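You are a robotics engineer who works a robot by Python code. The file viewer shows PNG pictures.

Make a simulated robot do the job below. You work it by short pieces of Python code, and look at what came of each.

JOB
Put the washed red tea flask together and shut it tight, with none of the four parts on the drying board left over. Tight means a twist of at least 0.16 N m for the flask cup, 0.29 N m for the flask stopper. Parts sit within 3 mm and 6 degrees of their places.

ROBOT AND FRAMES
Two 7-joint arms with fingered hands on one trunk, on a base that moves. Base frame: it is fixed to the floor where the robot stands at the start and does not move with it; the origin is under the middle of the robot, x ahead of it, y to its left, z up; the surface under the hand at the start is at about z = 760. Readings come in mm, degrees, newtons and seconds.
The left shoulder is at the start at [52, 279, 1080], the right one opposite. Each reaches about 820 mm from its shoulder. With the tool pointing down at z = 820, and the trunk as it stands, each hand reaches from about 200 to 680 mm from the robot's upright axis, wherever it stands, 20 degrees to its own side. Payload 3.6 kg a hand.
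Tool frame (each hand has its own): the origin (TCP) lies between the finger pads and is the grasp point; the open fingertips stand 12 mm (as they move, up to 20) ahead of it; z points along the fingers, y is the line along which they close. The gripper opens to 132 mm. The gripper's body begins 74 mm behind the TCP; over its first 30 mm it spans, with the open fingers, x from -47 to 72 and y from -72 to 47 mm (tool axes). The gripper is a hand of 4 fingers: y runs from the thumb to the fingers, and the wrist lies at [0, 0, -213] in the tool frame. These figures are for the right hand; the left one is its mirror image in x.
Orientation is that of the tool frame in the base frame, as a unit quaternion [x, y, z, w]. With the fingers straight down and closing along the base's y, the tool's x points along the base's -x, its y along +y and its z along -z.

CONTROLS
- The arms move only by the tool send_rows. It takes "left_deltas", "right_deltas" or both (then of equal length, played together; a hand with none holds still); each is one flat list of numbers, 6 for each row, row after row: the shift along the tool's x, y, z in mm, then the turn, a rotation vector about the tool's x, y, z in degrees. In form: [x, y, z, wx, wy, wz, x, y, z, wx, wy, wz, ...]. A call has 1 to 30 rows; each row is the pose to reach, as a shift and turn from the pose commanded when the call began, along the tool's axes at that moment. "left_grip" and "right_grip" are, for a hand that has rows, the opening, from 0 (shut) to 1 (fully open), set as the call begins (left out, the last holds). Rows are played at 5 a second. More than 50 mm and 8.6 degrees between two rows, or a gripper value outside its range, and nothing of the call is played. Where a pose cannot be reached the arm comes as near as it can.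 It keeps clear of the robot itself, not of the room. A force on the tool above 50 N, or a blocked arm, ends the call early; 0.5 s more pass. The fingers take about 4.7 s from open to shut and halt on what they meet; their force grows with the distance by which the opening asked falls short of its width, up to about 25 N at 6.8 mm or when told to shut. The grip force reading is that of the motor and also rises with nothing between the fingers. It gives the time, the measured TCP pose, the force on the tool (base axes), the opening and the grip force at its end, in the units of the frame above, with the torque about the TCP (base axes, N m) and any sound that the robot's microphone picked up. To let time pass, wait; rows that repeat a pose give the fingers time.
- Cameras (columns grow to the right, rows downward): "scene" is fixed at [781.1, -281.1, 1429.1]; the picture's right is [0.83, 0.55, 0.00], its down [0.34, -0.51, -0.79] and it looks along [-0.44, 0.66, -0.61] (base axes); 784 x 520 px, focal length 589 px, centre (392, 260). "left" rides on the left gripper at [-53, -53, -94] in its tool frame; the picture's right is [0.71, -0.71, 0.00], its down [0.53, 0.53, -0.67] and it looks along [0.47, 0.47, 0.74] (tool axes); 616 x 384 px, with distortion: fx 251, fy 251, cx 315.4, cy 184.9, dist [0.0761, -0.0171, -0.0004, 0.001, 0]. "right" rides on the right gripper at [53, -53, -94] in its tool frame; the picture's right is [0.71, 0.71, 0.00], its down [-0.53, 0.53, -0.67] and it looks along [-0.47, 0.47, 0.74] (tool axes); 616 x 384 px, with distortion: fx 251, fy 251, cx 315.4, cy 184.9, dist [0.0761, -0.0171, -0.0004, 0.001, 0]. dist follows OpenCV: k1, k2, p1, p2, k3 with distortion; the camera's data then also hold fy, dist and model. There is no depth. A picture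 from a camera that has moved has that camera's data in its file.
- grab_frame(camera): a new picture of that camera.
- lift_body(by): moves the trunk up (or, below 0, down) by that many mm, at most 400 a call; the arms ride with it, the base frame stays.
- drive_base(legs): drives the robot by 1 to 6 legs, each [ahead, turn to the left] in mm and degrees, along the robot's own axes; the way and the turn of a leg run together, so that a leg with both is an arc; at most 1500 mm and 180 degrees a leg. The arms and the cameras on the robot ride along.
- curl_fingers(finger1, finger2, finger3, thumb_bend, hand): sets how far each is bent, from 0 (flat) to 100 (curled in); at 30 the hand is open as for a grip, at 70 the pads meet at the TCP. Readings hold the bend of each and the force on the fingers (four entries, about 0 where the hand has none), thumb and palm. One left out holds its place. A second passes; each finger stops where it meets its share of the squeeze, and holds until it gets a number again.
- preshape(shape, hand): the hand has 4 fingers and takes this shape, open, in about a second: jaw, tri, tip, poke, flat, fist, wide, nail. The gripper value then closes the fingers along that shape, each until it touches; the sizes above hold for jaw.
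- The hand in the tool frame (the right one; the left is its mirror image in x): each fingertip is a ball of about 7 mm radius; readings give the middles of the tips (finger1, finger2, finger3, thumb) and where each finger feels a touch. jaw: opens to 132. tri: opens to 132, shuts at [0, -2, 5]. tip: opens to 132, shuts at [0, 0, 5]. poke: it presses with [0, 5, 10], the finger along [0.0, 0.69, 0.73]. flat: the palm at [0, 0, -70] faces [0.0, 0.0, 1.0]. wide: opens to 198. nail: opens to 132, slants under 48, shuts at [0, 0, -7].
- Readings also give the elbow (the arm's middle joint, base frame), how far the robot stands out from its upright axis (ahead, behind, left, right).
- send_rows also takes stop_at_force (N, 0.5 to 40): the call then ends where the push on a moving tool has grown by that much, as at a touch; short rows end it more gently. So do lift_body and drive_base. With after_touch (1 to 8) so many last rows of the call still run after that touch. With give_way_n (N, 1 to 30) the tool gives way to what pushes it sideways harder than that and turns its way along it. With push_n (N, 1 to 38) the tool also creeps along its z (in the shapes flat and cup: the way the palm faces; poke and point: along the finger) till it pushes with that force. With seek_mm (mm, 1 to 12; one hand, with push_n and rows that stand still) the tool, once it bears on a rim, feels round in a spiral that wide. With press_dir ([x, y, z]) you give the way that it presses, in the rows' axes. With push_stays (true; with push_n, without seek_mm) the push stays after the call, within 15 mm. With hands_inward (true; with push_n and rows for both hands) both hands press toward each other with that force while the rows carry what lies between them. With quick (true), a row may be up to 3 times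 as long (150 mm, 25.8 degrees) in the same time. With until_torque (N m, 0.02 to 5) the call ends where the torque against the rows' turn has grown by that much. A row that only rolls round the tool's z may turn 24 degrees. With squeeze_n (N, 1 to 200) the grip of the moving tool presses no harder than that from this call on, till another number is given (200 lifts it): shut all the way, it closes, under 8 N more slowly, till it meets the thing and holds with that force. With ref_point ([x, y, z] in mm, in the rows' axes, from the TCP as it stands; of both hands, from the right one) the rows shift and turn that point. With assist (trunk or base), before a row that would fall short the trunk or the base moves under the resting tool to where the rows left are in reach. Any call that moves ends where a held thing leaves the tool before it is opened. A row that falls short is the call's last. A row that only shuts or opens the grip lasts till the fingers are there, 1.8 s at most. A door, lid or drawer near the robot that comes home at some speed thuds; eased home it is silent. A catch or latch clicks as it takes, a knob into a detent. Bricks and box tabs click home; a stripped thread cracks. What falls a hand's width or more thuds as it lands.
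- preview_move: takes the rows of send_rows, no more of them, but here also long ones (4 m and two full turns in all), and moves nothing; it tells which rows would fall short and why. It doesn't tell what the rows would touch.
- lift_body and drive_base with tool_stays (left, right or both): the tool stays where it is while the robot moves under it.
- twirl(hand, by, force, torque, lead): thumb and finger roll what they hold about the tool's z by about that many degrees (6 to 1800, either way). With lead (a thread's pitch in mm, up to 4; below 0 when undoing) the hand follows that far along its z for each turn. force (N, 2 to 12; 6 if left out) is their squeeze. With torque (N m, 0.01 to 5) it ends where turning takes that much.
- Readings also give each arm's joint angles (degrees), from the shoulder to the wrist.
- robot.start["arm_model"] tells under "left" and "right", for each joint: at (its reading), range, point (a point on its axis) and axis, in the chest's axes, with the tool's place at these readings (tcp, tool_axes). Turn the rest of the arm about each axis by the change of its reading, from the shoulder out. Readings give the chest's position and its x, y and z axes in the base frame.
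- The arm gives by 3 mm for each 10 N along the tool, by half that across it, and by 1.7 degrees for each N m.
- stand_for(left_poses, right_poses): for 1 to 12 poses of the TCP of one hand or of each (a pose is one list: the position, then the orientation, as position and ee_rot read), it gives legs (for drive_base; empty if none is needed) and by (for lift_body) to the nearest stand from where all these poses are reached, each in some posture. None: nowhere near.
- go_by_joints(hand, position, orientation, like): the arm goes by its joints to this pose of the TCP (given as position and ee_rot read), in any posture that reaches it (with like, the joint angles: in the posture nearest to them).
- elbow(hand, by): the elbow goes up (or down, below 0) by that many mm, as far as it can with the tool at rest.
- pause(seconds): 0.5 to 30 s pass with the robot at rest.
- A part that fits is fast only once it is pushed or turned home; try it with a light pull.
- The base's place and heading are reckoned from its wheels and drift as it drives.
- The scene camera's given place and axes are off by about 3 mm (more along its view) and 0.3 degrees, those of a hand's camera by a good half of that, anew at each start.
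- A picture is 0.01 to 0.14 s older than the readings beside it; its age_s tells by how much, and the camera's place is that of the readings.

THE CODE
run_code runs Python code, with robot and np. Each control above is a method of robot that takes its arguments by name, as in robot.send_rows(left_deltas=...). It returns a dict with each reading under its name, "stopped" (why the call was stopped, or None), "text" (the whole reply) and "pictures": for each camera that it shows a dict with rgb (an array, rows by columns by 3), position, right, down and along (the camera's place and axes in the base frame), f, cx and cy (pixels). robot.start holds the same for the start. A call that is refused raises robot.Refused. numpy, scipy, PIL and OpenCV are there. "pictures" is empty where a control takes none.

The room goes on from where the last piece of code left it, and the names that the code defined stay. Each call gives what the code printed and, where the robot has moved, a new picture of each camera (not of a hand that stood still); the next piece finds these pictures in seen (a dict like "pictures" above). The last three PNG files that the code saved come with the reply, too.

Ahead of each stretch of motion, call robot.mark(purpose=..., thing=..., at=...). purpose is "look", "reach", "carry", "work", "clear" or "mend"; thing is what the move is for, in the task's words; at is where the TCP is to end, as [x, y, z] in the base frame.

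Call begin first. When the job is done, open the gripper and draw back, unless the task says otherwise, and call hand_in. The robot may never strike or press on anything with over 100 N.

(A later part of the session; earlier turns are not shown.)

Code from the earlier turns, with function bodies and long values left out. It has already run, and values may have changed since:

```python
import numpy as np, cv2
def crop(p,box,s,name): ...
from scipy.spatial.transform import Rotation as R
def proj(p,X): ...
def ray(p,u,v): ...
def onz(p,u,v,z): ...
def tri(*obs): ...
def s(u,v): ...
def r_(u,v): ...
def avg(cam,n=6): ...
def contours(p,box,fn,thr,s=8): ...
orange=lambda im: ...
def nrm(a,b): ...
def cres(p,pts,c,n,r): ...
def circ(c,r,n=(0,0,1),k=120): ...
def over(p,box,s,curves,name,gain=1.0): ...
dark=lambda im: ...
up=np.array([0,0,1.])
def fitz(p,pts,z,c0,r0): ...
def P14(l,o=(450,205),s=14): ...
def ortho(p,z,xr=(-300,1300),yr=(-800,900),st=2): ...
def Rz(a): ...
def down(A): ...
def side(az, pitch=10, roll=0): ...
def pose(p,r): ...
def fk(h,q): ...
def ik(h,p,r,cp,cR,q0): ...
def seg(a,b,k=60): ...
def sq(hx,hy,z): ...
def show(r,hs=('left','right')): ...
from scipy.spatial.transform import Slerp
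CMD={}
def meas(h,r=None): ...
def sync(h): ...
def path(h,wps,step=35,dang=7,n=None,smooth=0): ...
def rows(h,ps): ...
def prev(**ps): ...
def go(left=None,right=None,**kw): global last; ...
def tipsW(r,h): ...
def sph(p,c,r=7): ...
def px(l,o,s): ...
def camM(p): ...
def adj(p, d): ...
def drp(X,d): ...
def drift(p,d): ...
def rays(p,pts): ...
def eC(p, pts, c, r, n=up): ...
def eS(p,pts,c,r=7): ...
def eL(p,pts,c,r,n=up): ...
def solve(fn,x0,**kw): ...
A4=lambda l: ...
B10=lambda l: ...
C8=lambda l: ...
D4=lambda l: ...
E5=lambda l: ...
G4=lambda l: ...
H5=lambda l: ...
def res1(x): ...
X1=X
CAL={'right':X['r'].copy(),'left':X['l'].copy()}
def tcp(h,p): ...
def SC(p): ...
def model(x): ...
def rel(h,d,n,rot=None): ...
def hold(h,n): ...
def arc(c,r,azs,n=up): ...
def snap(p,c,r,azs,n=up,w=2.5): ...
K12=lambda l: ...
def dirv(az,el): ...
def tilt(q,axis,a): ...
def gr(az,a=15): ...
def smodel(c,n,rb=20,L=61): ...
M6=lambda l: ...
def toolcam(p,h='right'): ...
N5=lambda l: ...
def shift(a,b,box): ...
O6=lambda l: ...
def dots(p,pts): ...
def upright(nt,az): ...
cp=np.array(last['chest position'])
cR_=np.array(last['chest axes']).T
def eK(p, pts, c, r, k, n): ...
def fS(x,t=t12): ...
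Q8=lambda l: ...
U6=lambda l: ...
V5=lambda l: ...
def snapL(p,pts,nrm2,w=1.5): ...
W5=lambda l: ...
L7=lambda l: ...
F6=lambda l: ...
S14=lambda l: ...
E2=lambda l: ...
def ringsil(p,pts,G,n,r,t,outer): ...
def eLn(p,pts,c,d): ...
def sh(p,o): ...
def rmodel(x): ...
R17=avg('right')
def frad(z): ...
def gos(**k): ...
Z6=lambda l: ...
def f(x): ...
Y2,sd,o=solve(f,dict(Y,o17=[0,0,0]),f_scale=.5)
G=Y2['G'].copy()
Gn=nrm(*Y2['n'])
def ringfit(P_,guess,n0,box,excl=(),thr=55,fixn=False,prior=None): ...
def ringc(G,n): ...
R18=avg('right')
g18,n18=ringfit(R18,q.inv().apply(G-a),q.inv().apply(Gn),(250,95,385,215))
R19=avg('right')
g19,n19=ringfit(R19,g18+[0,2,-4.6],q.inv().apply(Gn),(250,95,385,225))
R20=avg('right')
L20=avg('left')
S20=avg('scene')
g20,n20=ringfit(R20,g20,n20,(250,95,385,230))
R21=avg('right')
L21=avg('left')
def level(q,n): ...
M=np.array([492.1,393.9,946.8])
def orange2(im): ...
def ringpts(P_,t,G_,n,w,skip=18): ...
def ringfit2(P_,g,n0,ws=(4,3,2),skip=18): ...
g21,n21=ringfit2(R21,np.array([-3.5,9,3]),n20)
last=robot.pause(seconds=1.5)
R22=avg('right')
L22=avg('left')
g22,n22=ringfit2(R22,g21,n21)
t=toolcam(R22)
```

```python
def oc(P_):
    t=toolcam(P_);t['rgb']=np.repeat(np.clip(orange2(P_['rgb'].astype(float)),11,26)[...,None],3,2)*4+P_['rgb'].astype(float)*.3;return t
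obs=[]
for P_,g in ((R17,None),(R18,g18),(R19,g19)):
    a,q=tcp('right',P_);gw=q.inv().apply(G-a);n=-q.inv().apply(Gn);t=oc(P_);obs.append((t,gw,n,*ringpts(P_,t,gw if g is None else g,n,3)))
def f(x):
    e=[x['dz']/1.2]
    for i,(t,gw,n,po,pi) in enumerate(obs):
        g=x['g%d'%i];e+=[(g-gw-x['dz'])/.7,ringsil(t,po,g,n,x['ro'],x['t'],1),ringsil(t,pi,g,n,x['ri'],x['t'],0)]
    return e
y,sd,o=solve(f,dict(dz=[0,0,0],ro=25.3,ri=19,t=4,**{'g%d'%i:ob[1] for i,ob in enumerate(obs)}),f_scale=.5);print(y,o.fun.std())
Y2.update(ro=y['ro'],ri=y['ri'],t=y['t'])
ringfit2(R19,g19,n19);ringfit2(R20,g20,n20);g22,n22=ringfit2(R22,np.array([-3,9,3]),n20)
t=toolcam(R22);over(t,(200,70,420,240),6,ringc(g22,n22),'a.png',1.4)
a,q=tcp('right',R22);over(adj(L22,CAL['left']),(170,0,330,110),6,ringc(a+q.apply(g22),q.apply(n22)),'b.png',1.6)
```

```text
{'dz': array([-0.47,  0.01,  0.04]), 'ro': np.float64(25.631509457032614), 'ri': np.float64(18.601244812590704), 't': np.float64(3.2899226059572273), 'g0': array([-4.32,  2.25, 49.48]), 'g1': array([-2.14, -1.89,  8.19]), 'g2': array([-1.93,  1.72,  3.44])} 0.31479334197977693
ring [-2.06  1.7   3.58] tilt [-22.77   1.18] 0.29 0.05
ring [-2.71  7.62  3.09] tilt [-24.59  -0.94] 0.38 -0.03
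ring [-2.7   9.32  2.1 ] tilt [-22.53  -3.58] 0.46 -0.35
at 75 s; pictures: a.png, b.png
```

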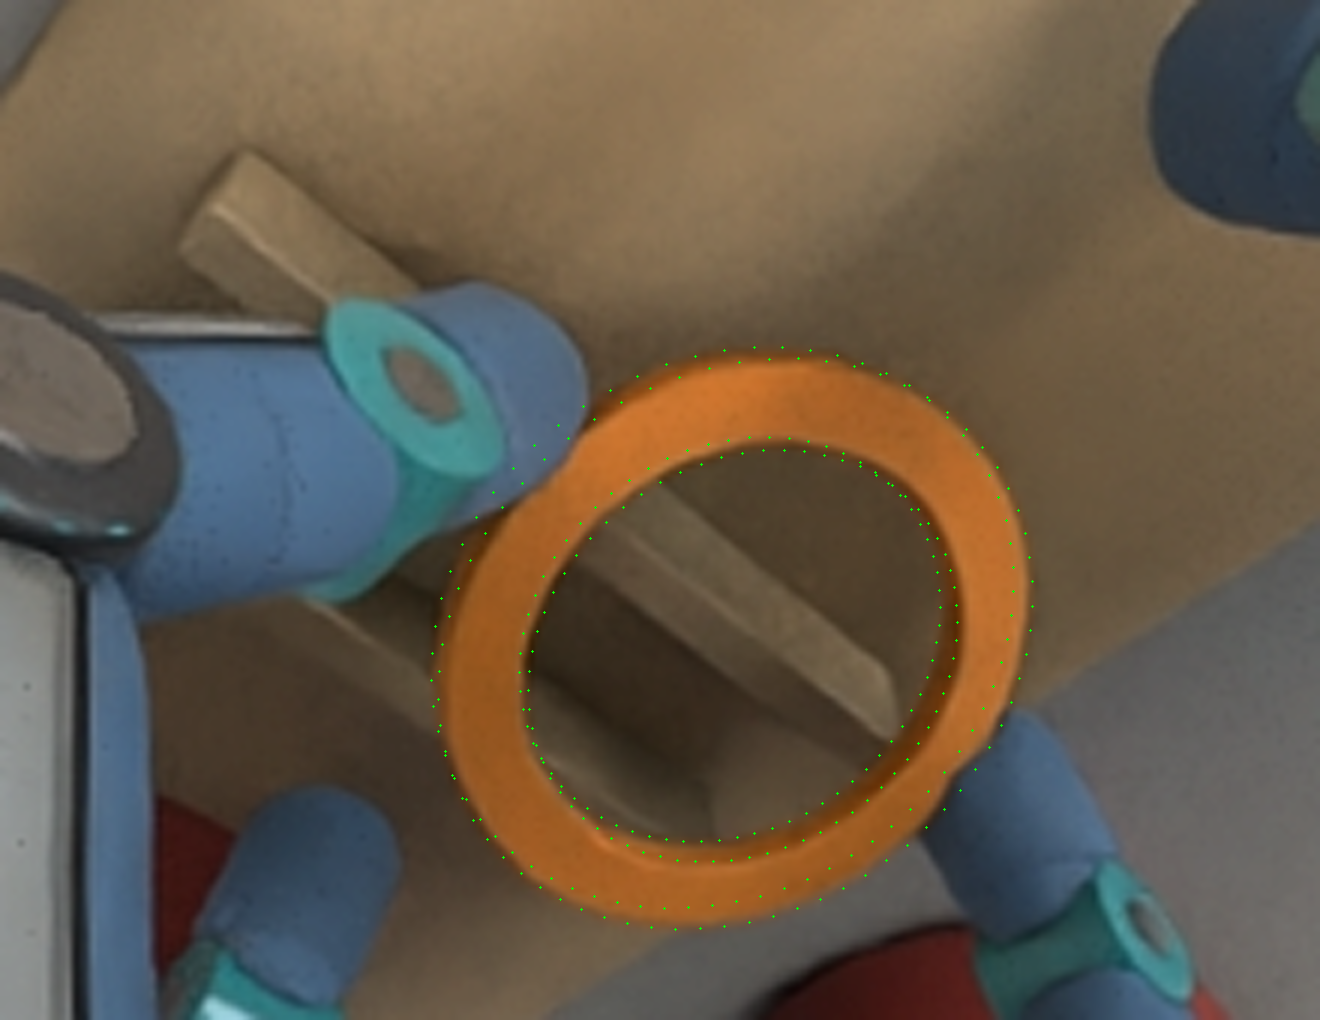

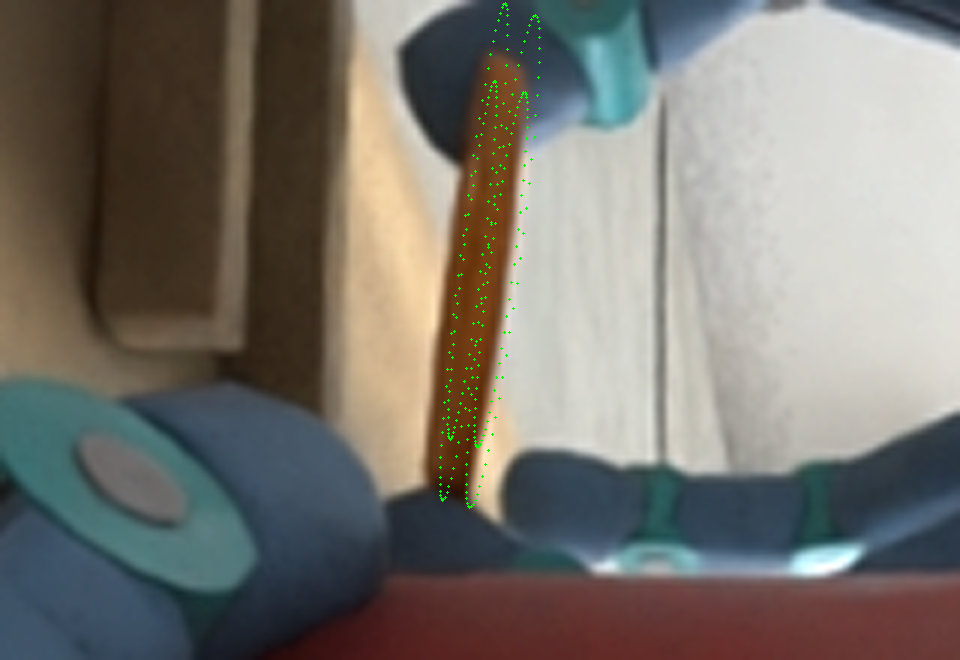

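```python
gT=np.array([-2.9,9.5,2.6]);nT=nrm(np.tan(np.radians(-22.6)),np.tan(np.radians(-3.0)))
Rp=level(down(330),nT);C0=np.array([492.2,393.9,957.5]);pe=C0+[0,0,8]-Rp.apply(gT)
CMD['right']=((tcp('right',R22)[0]+meas('right')[0])/2,CMD['right'][1])
q0=CMD['right'][1];sl=Slerp([0,1],R.concatenate([q0,Rp]))
pr=path('right',[((608,358,860),q0),((590,364,965),sl(.6)),((555,377,990),sl(.95)),(pe+[14,-4,20],Rp),(pe+[0,0,8],Rp)],step=16,dang=4,smooth=2)+[(pe+[0,0,3],Rp),(pe,Rp)]
T=np.array(last['right_fingertips'])
for p,q in pr:
    w=p+q.apply(T);print(p.round(),w[:,2].round(),(np.linalg.norm(w[:,:2]-M[:2],axis=1)-frad(w[:,2]-10)-7).round())
r=prev(right=pr);assert r['text'].startswith('every row is in reach')
robot.mark(purpose='carry',thing='sealing ring',at=[float(v) for v in pe-[0,0,15]])
gos(right=pr);print(last['right_fingertips'],last.get('right_touch'))
R23=avg('right');L23=avg('left');S23=avg('scene');g23,n23=ringfit2(R23,gT,nT);a,q=tcp('right',R23);print(a+q.apply(g23),-q.apply(n23))
over(R23,(255,100,395,240),9,[],'a.png',1.5);over(L23,(500,80,616,270),6,[],'b.png',1.4);over(S23,(440,175,530,265),12,[],'c.png',1.4)
```

```text
[609. 360. 811.] [805. 804. 806. 806.] [109.  45.  68. 100.]
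[609. 359. 826.] [821. 819. 822. 822.] [109.  45.  67.  99.]
[608. 359. 841.] [836. 834. 837. 837.] [109.  45.  67.  99.]
[607. 359. 857.] [851. 850. 852. 852.] [108.  44.  66.  98.]
[606. 359. 872.] [868. 865. 866. 867.] [107.  43.  64.  96.]
[603. 360. 887.] [885. 880. 879. 883.] [105.  41.  61.  94.]
[601. 360. 902.] [902. 895. 893. 898.] [103.  39.  58.  91.]
[598. 361. 917.] [919. 911. 906. 913.] [100.  36.  56.  88.]
[596. 362. 932.] [936. 926. 920. 928.] [108.  38.  53.  90.]
[593. 363. 947.] [952. 941. 933. 942.] [105.  41.  53.  93.]
[587. 365. 960.] [967. 955. 945. 956.] [108.  36.  54.  87.]
[579. 368. 971.] [981. 966. 954. 967.] [117.  36.  46.  85.]
[568. 372. 980.] [992. 975. 960. 975.] [106.  43.  43.  92.]
[555. 377. 986.] [1000.  981.  964.  981.] [93. 31. 32. 78.]
[541. 382. 989.] [1003.  984.  966.  984.] [80. 20. 23. 64.]
[528. 387. 988.] [1002.  983.  965.  983.] [67. 13. 17. 50.]
[514. 391. 984.] [998. 979. 960. 979.] [55. 15. 16. 37.]
[502. 395. 977.] [991. 972. 953. 972.] [45. 23. 11. 25.]
[502. 395. 972.] [986. 967. 948. 967.] [45.  5. 11.  7.]
[502. 395. 969.] [983. 964. 945. 964.] [45.  5. 11.  7.]
every row is in reach
right fingertips at the last pose, as now bent (base frame): [[515.0, 346.0, 984.0], [466.0, 381.0, 964.0], [490.0, 436.0, 945.0], [523.0, 397.0, 964.0]]
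t 80.3 stopped: None
  right {'position': [501.8, 394.3, 969.2], 'ee_rot': [0.777, -0.599, 0.138, 0.137], 'force': [-0.3, 0.1, 1.1], 'torque': [0.01, 0.0, -0.03], 'opening': 40.0, 'grip_force': 4.2, 'finger forces': [0.0, 4.5, 0.0, 0.1, 4.6, 0.0], 'joint angles': [112.8, 27.4, -91.9, 73.8, 113.5, -103.5, -100.9]}
  err right [-0.17 -0.38  0.65] [ 0.34  0.04 -0.26]
[[51.4, -0.3, 5.2], [-0.3, 39.3, 7.0], [-49.5, 0.0, 4.5], [0.3, -21.8, 4.4]] [None, [-1.1, 33.1, 5.8], None, [-1.6, -17.1, 4.9]]
ring [-3.63 10.44  3.53] tilt [-22.37  -1.34] 1.13 -0.7
[491.73 393.48 965.04] [0.02 0.01 1.  ]
at 80 s; pictures: scene, right, a.png, b.png, c.png
```

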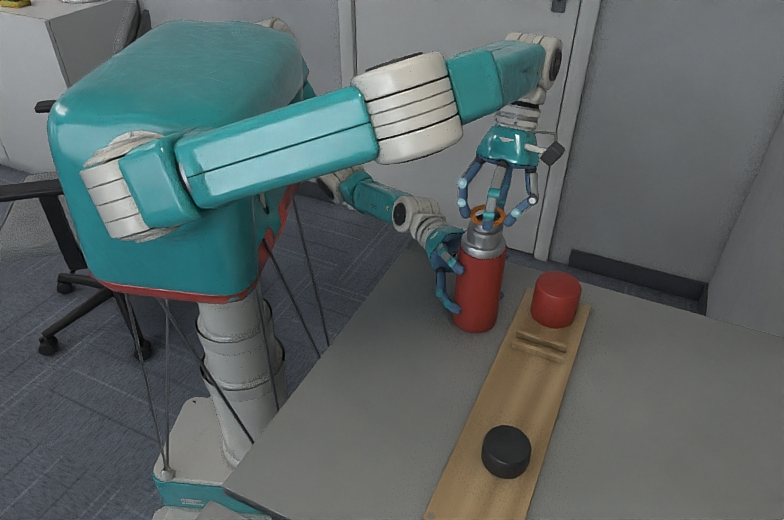

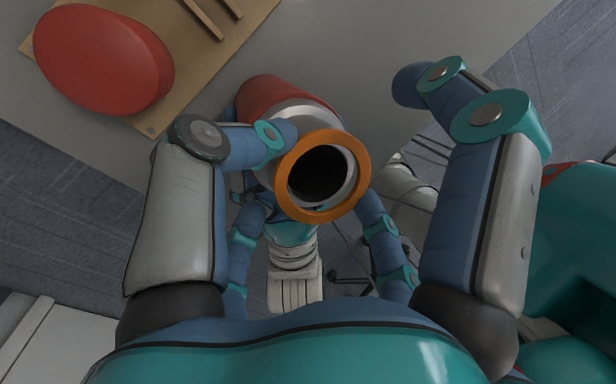

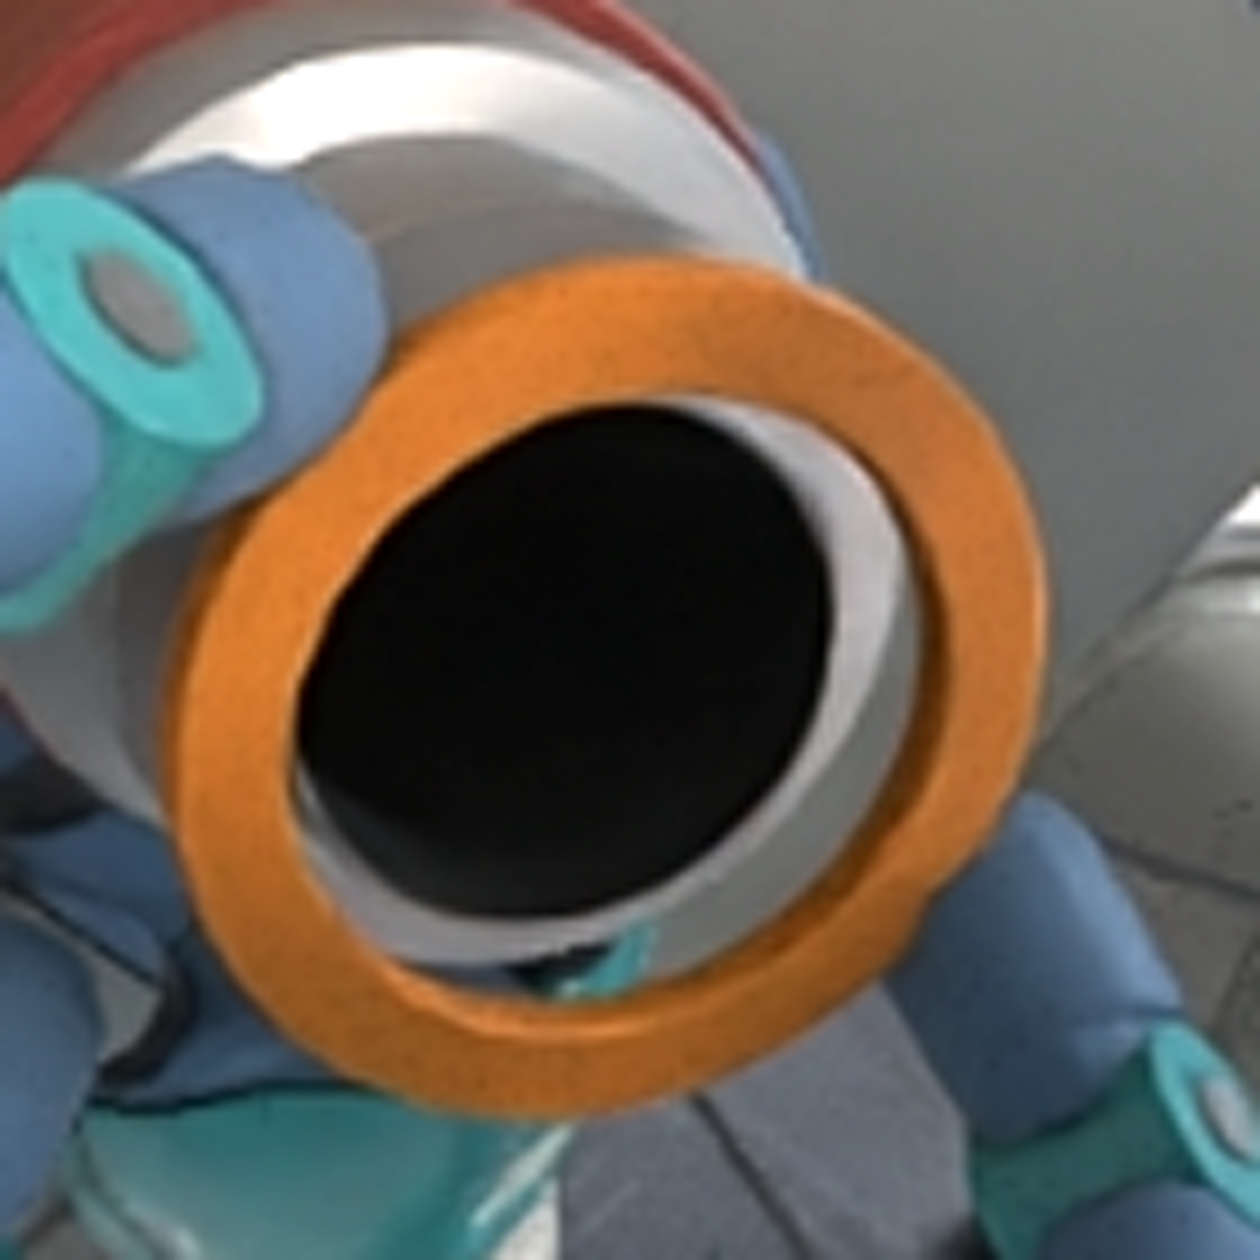

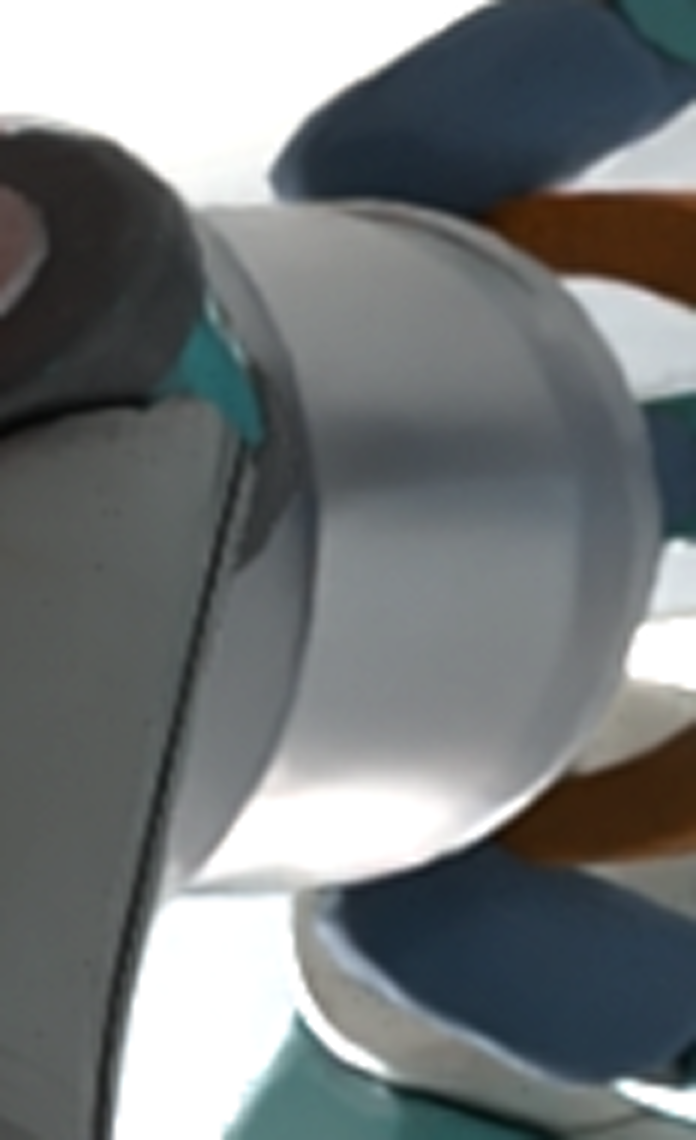

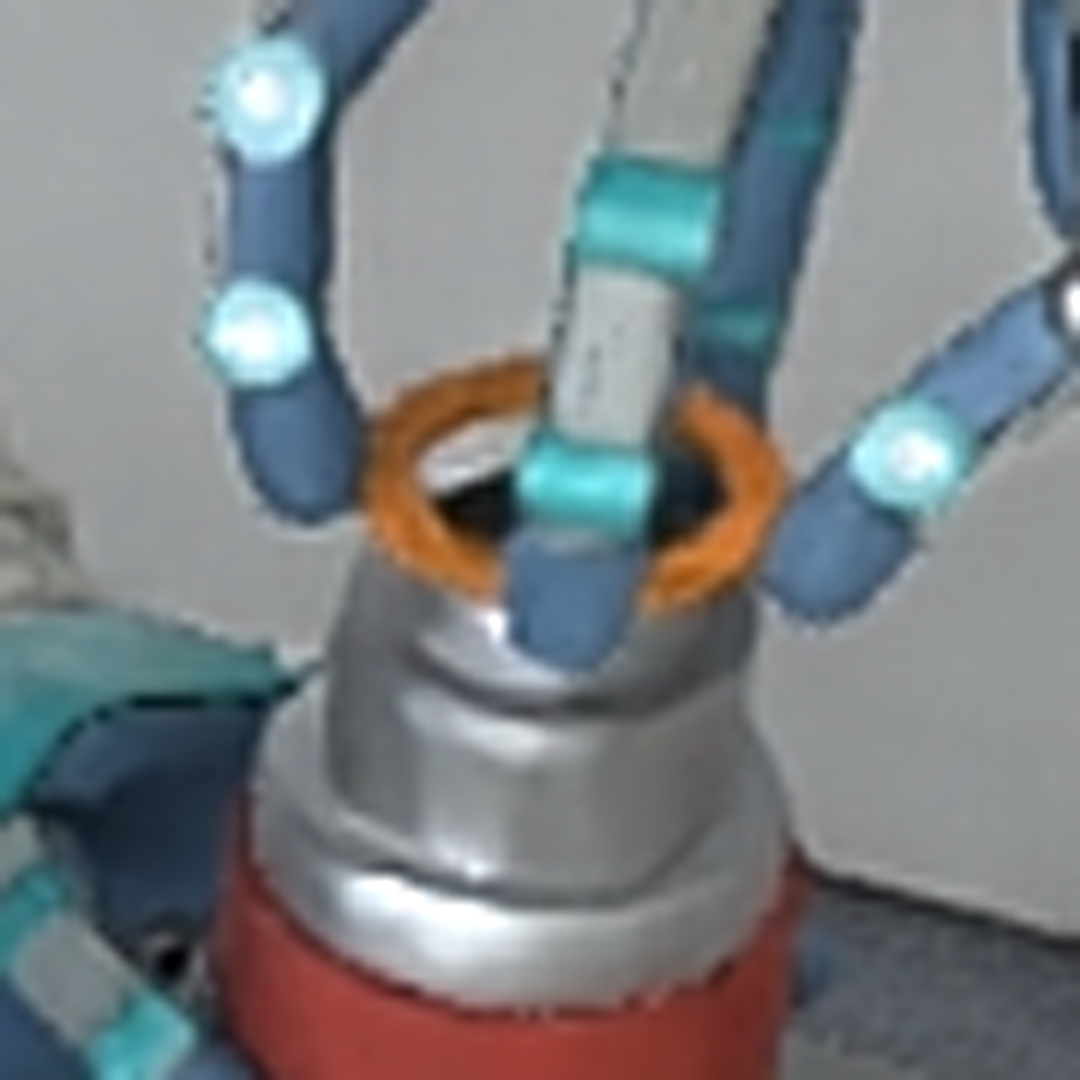

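```python
r23=adj(R23,CAL['right']);l23=adj(L23,CAL['left']);s23=SC(S23);A9=lambda l:px(l,(255,100),9);B12=lambda l:px(l,(440,175),12)
def fit23(x):
    n=nrm(*x['n']);c=x['C'];g=c+x['d'];l=sh(l23,x['ol']);s=sh(s23,x['os']);fl=c-[0,0,x['h']]
    return [x['ol']/3,x['os']/1.5,(c-C0)/1.5,(g-(a+q.apply(gT)))/1,(x['h']-9.3)/.5,(x['rs']-16.2)/.3,(x['rf']-25.3)/.3,(x['ro']-25.3)/.3,x['n']/.03,
      eC(r23,A9([(700,415),(770,460),(818,535),(833,620),(815,720),(770,805),(690,875),(600,912),(510,920),(420,900),(345,845),(310,780)]),c,x['rs']),
      eC(r23,A9([(385,240),(450,210),(520,198),(600,206),(670,230),(900,550),(890,660),(840,770),(760,865),(480,966),(130,560),(115,650),(130,745)]),fl,x['rf']),
      ringsil(r23,A9([(420,320),(520,275),(650,255),(790,277),(920,338),(1010,450),(1048,590),(1035,745),(820,1030),(700,1090),(550,1122),(400,1098),(270,1015),(185,880),(163,740),(190,600)]),g,n,x['ro'],3.4,1),
      ringsil(r23,A9([(340,595),(420,490),(540,418),(680,392),(800,418),(890,500),(920,620),(895,750),(820,865),(700,965),(560,1002),(420,980),(320,890),(293,760)]),g,n,x['ri'],3.4,0),
      ringsil(l,U6([(530,196),(600,191),(680,191),(540,862),(600,862),(680,858)]),g,n,x['ro'],3.4,1),ringsil(l,U6([(580,274),(640,285),(690,308),(590,773),(650,755),(690,730)]),g,n,x['ri'],3.4,0),
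      eC(l,U6([(380,201),(470,222),(560,280),(635,385),(662,510),(635,640),(570,760),(480,840),(380,880)]),fl,x['rf']),
      ringsil(s,B12([(363,470),(390,410),(460,368),(385,545),(450,590),(700,602),(765,555),(788,490),(750,420)]),g,n,x['ro'],3.4,1),eL(s,B12([(332,650),(327,730),(755,620),(748,700)]),c,25.3)]
y,sd,o=solve(fit23,dict(C=C0,d=[0,0,8],n=[0,0],ol=[0,0,0],os=[0,0,0],h=9.3,rs=16.2,rf=25.3,ro=25.3,ri=18.8),f_scale=.5)
print({k:np.round(v,3).tolist() for k,v in y.items()},o.fun.std());print({k:np.round(v,2).tolist() for k,v in sd.items()});print([np.round(e,1) for e in fit23(y)[9:]])
```

```text
{'C': [491.711, 393.98, 957.668], 'd': [1.167, -0.663, 8.899], 'n': [-0.007, -0.023], 'ol': [0.757, 3.661, 3.566], 'os': [-0.125, 0.108, 0.345], 'h': 9.265, 'rs': 16.68, 'rf': 25.506, 'ro': 25.31, 'ri': 19.208} 0.4353631673443921
{'C': [0.5, 0.2, 0.9], 'd': [0.41, 0.26, 0.81], 'n': [0.02, 0.02], 'ol': [0.82, 1.39, 2.13], 'os': [0.77, 1.3, 1.12], 'h': 0.44, 'rs': 0.27, 'rf': 0.27, 'ro': 0.19, 'ri': 0.22}
[array([ 0.5,  0.3, -0.1, -0.3, -0.3,  0.2,  0.2, -0. , -0.1,  0.2,  0.4,
        0.1]), array([-0. ,  0.7,  0.6, -0.2, -1.1, -0.4,  0.7,  1.1,  1.4, -0. , -0.7,
        0.2,  0.5]), array([ 0.1,  0.2, -0.1, -0.1,  0.8,  0.4,  0.1,  0.5,  0.1, -0.1,  0.1,
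       -0. , -0.1,  0.3, -0.2, -0.5]), array([-0.1,  0.4,  0.1, -0.1, -0.2,  0.1, -0.3, -0.7, -1.1, -0.1,  0. ,
        0.6,  0.1, -0.3]), array([-0.2, -0.3, -0.2, -0.2, -0.2,  0.3]), array([0.2, 0.2, 0.1, 0.1, 0.4, 0.2]), array([ 0.2,  0.1,  0. ,  0. , -0.1, -0.6, -0.5, -0.1,  0.4]), array([-0.4, -0.4, -0. , -0.1, -0. ,  0.2, -0.1,  0.1, -0.1]), array([ 0.2, -0. , -0.5, -0.2])]
at 80 s; pictures: none, as the robot has not moved
```

```python
Y23=y;p0,q0=CMD['right'];d=np.r_[-y['d'][:2],0]
pr=[(p0+d*min(1,(i+1)/2)-[0,0,z],q0) for i,z in enumerate([2,4,5.6,7,8.3,9.6,11])]
go(right=pr,stop_at_force=2.5);print(last['right_fingertips'],last.get('right_touch'))
R24=avg('right');L24=avg('left');S24=avg('scene');ringfit2(R24,gT,nT)
over(R24,(255,100,395,240),7,[],'a.png',1.5);over(L24,(500,80,616,270),4,[],'b.png',1.4);over(S24,(440,175,530,265),10,[],'c.png',1.4)
```

```text
t 82.2 stopped: None
  right {'position': [500.3, 393.7, 958.8], 'ee_rot': [0.777, -0.599, 0.138, 0.137], 'force': [-0.1, -0.2, -0.2], 'torque': [-0.02, -0.02, -0.01], 'opening': 40.0, 'grip_force': 4.6, 'finger forces': [0.0, 4.4, 0.0, 0.0, 4.6, 0.0], 'joint angles': [112.0, 27.1, -92.0, 74.3, 112.9, -102.7, -100.2]}
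  err right [-0.5  -1.65  1.25] [ 0.34  0.04 -0.26]
[[51.4, -0.3, 5.2], [-0.3, 39.3, 7.0], [-49.5, 0.0, 4.5], [0.3, -21.8, 4.4]] [None, [-0.8, 33.4, 5.8], None, [-0.3, -16.5, 4.6]]
ring [-3.74 10.22  3.91] tilt [-23.15   0.64] 0.98 -0.62
at 82 s; pictures: scene, right, a.png, b.png, c.png
```

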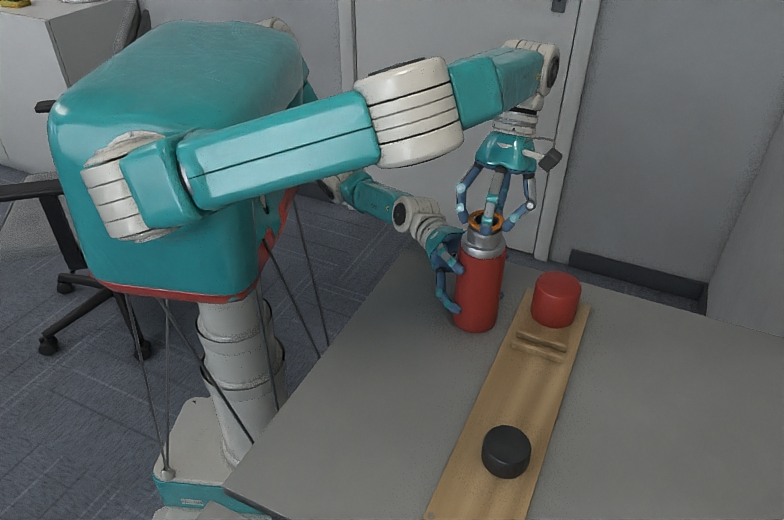

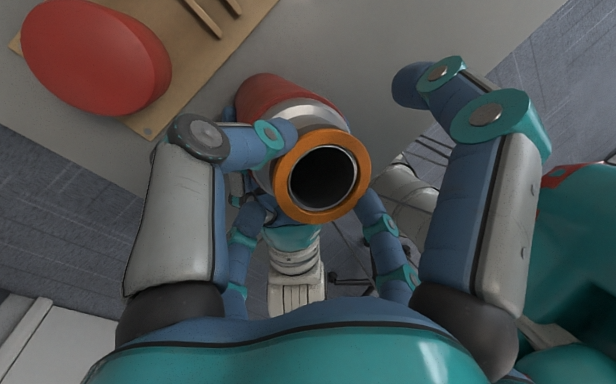

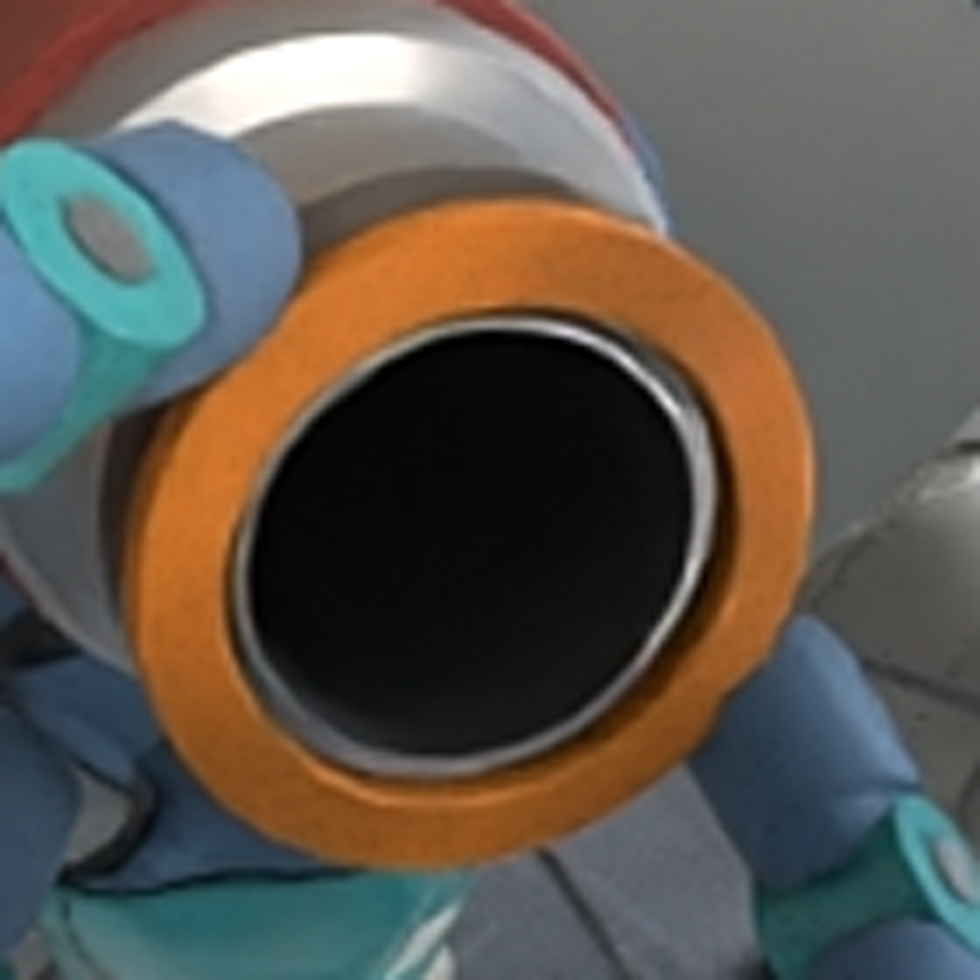

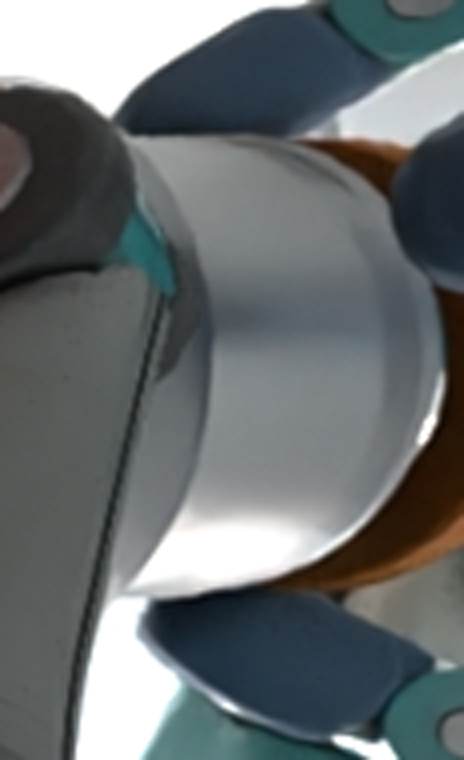

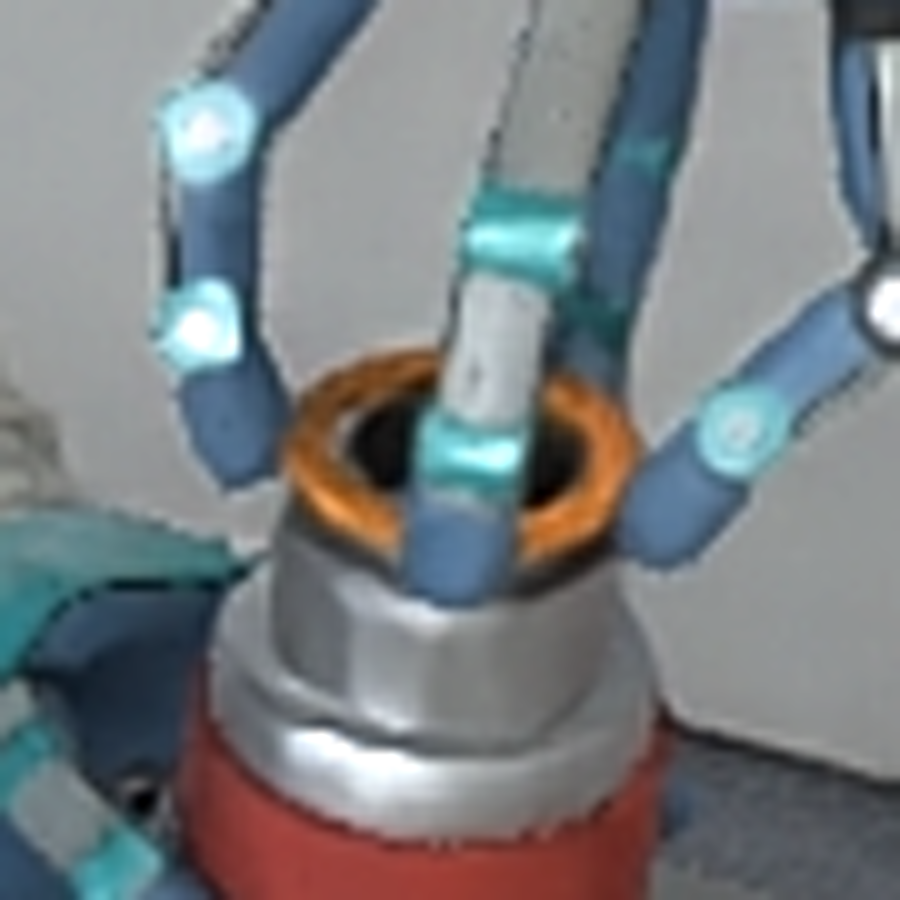

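```python
p0,q0=CMD['right']
pr=[(p0+[0.1,.3,-z],q0) for z in (1.2,2.4,3.4,4.2,5,5.6,6.2)]
go(right=pr,stop_at_force=2.5);print(last['right_fingertips'],last.get('right_touch'))
R25=avg('right');over(R25,(255,100,395,240),5,[],'a.png',1.5)
robot.mark(purpose='clear',thing='sealing ring',at=[float(v) for v in CMD['right'][0]])
go(right=hold('right',3),right_grip=100/132);print(last['right_fingertips'])
R26=avg('right');L26=avg('left');S26=avg('scene')
over(R26,(255,90,395,240),7,[],'b.png',1.5);over(S26,(440,175,530,265),10,[],'c.png',1.4)
```

```text
t 84.0 stopped: stopped in row 7 (right hand): the force on the tool changed by as much as was asked; the commanded pose now lies on the row's line, as far along as the tool got
  right {'position': [501.1, 394.8, 954.6], 'ee_rot': [0.778, -0.598, 0.139, 0.137], 'force': [0.8, -0.7, 2.4], 'torque': [-0.03, 0.03, 0.0], 'opening': 39.8, 'grip_force': 5.2, 'finger forces': [0.0, 4.8, 0.0, 0.0, 5.2, 0.0], 'joint angles': [111.4, 26.9, -92.1, 74.3, 112.5, -102.4, -100.2]}
  err right [0. 0. 0.] [0. 0. 0.]
[[51.4, -0.3, 5.2], [-0.3, 39.3, 7.0], [-49.5, 0.0, 4.5], [0.7, -19.6, 4.6]] [None, [-1.0, 34.6, 7.2], None, [-0.6, -16.7, 4.8]]
t 85.9 stopped: None
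  right {'position': [500.6, 394.7, 954.4], 'ee_rot': [0.778, -0.598, 0.139, 0.137], 'force': [0.2, -0.6, 0.0], 'torque': [-0.04, -0.03, 0.0], 'opening': 103.8, 'grip_force': 0.1, 'finger forces': [0.0, 0.0, 0.0, 0.0, 0.0, 0.1], 'joint angles': [111.4, 26.9, -92.1, 74.4, 112.4, -102.3, -100.1]}
  err right [-0.5 -0.1 -0.2] [0. 0. 0.]
[[58.5, -0.3, 5.2], [0.0, 57.1, 5.4], [-58.2, -0.1, 4.9], [-0.1, -58.0, 5.4]]
at 86 s; pictures: scene, right, a.png, b.png, c.png
```

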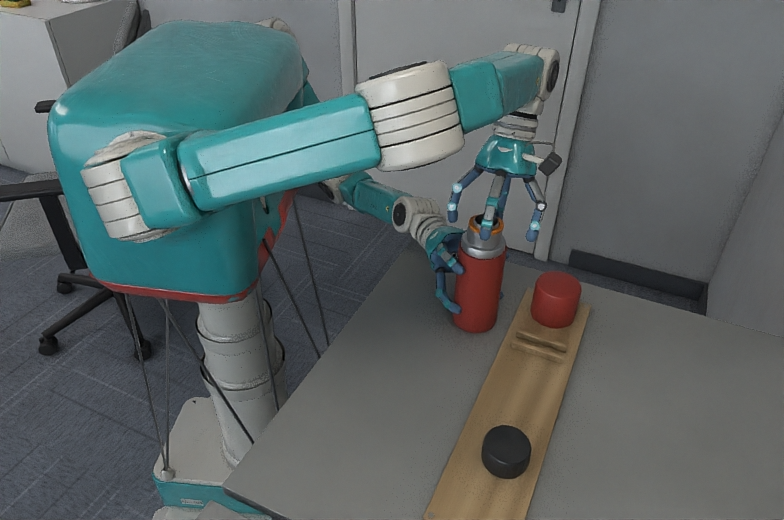

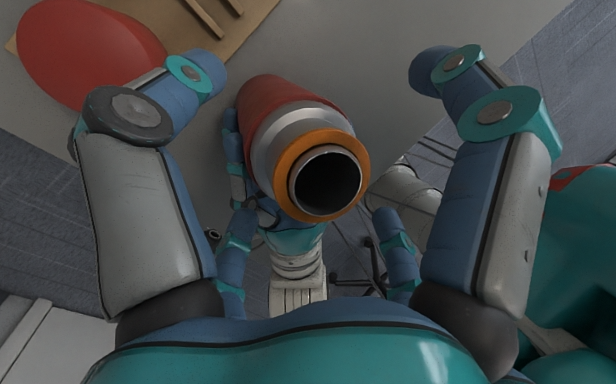

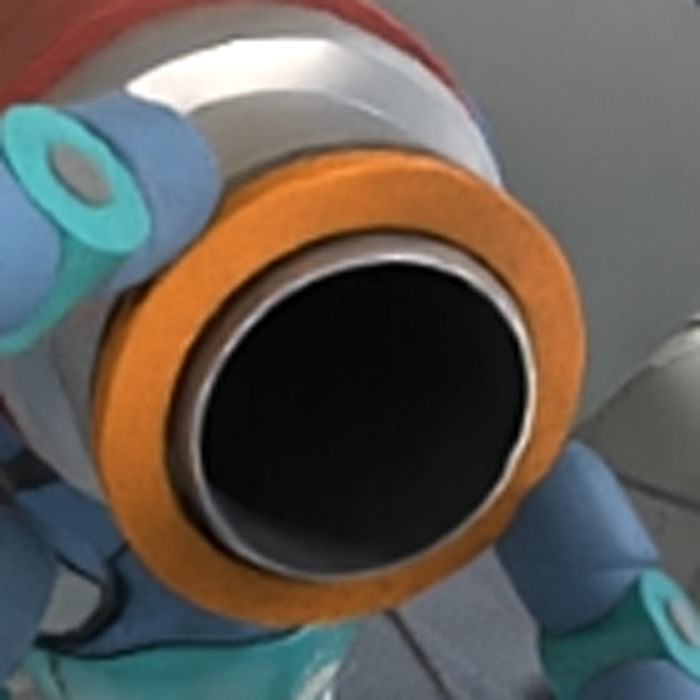

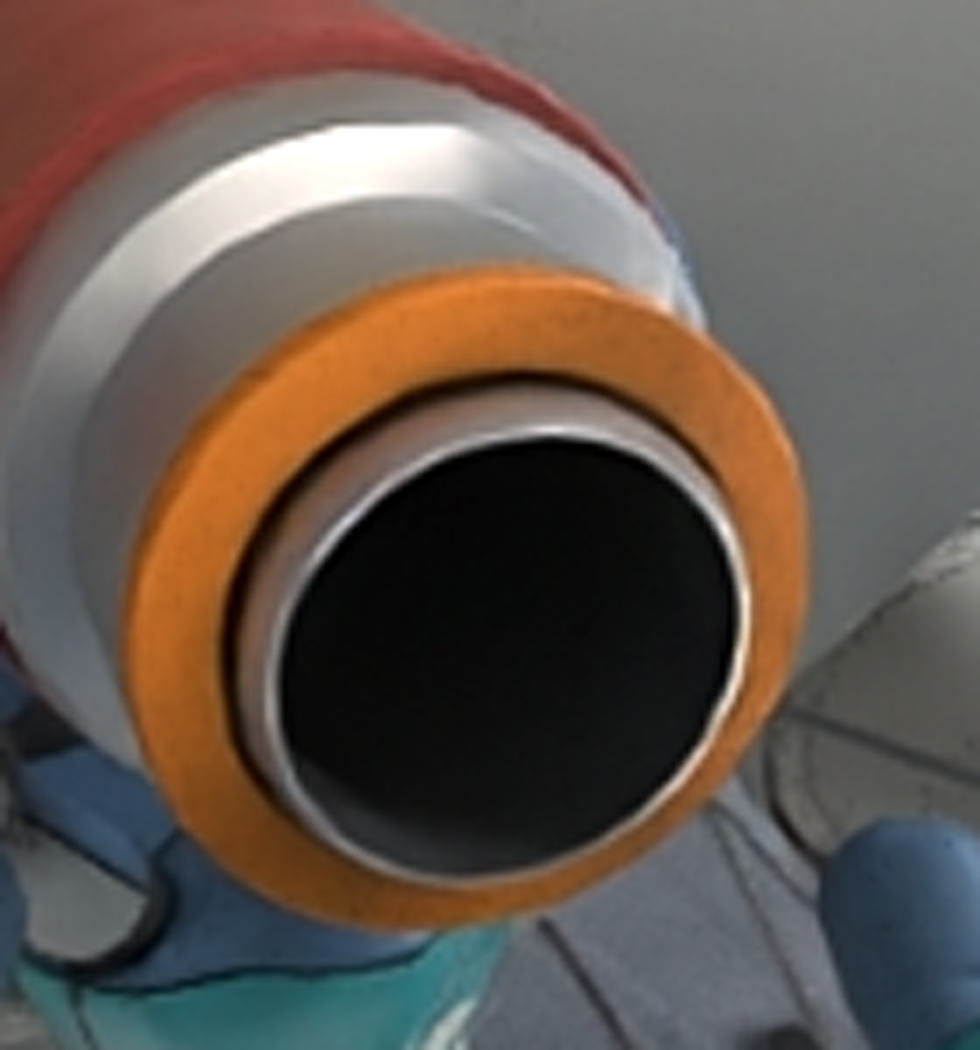

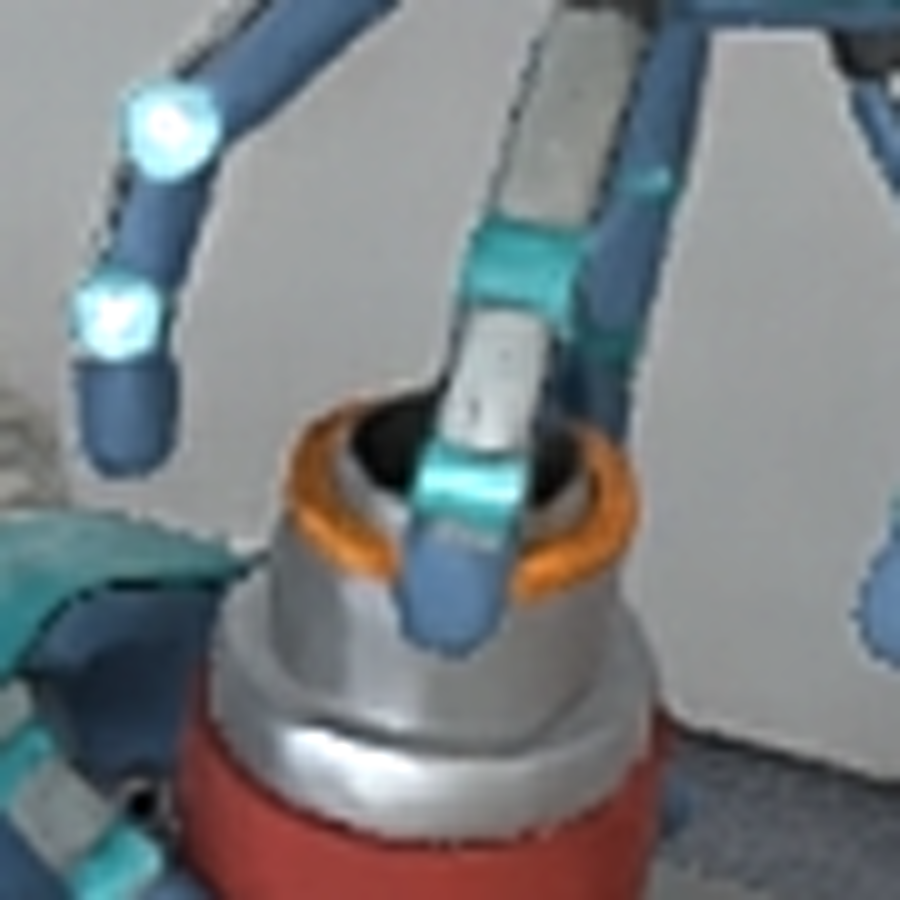

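```python
CMD['right']=((tcp('right',R26)[0]+meas('right')[0])/2,meas('right')[1])
p0,q0=CMD['right'];Rs=down(355);sl=Slerp([0,1],R.concatenate([q0,Rs]));Pc=X1['P'].copy()
pr=path('right',[(p0+[-3,2,32],sl(.2)),(p0+[10,-12,52],sl(.45)),((570,305,995),sl(.8)),((635,200,905),Rs),((*Pc,855),Rs),((*Pc,832),Rs)],step=26,dang=6,smooth=1)
T=np.array(last['right_fingertips'])
for p,q in pr[:8]:
    w=p+q.apply(T);print(p.round(),w[:,2].round(),(np.linalg.norm(w[:,:2]-M[:2],axis=1)-frad(w[:,2]-10)-7).round())
r=prev(right=pr);assert r['text'].startswith('every row is in reach')
robot.mark(purpose='reach',thing='flask stopper',at=[float(Pc[0]),float(Pc[1]),790])
gos(right=pr,right_grip=92/132);print(last['right_fingertips'])
R27=avg('right');S27=avg('scene');L27=avg('left');r27=adj(R27,CAL['right']);print(tcp('right',R27)[0])
over(r27,(235,60,400,210),7,[circ((*Pc,799),29.6),circ((*Pc,769.6),29.6)],'a.png',2);over(S27,(440,185,530,275),9,[],'c.png',1.4)
```

```text
[501. 395. 977.] [991. 975. 954. 969.] [53. 42. 20. 59.]
[505. 389. 994.] [1004.  992.  975.  986.] [61. 41. 39. 62.]
[ 516.  376. 1003.] [1009. 1000.  986.  995.] [79. 45. 25. 69.]
[ 530.  358. 1003.] [1007. 1000.  988.  995.] [102.  58.  10.  82.]
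[ 545.  339. 1000.] [1003.  997.  987.  992.] [127.  79.  17.  99.]
[559. 319. 996.] [997. 992. 985. 989.] [152. 102.  38. 117.]
[572. 300. 988.] [987. 984. 979. 982.] [175. 124.  59. 134.]
[584. 283. 976.] [974. 971. 967. 969.] [196. 145.  62. 152.]
every row is in reach
right fingertips at the last pose, as now bent (base frame): [[688.0, 132.0, 827.0], [607.0, 139.0, 826.0], [613.0, 220.0, 827.0], [694.0, 213.0, 826.0]]
t 89.6 stopped: None
  right {'position': [650.0, 173.7, 831.9], 'ee_rot': [0.907, -0.42, -0.001, 0.002], 'force': [0.4, -1.2, 0.0], 'torque': [0.0, 0.0, 0.04], 'opening': 92.0, 'grip_force': 0.1, 'finger forces': [0.1, 0.0, 0.0, 0.0, 0.0, 0.0], 'joint angles': [83.8, 72.0, -87.5, 96.3, 96.9, -74.1, -151.2]}
  err right [ 0.77 -3.47 -0.1 ] [-0.16  0.2   0.31]
[[53.6, 0.0, 5.3], [-0.6, 52.1, 5.3], [-51.9, -0.3, 5.4], [0.2, -52.0, 5.6]]
[650.2  176.1  832.71]
at 90 s; pictures: scene, right, a.png, c.png
```

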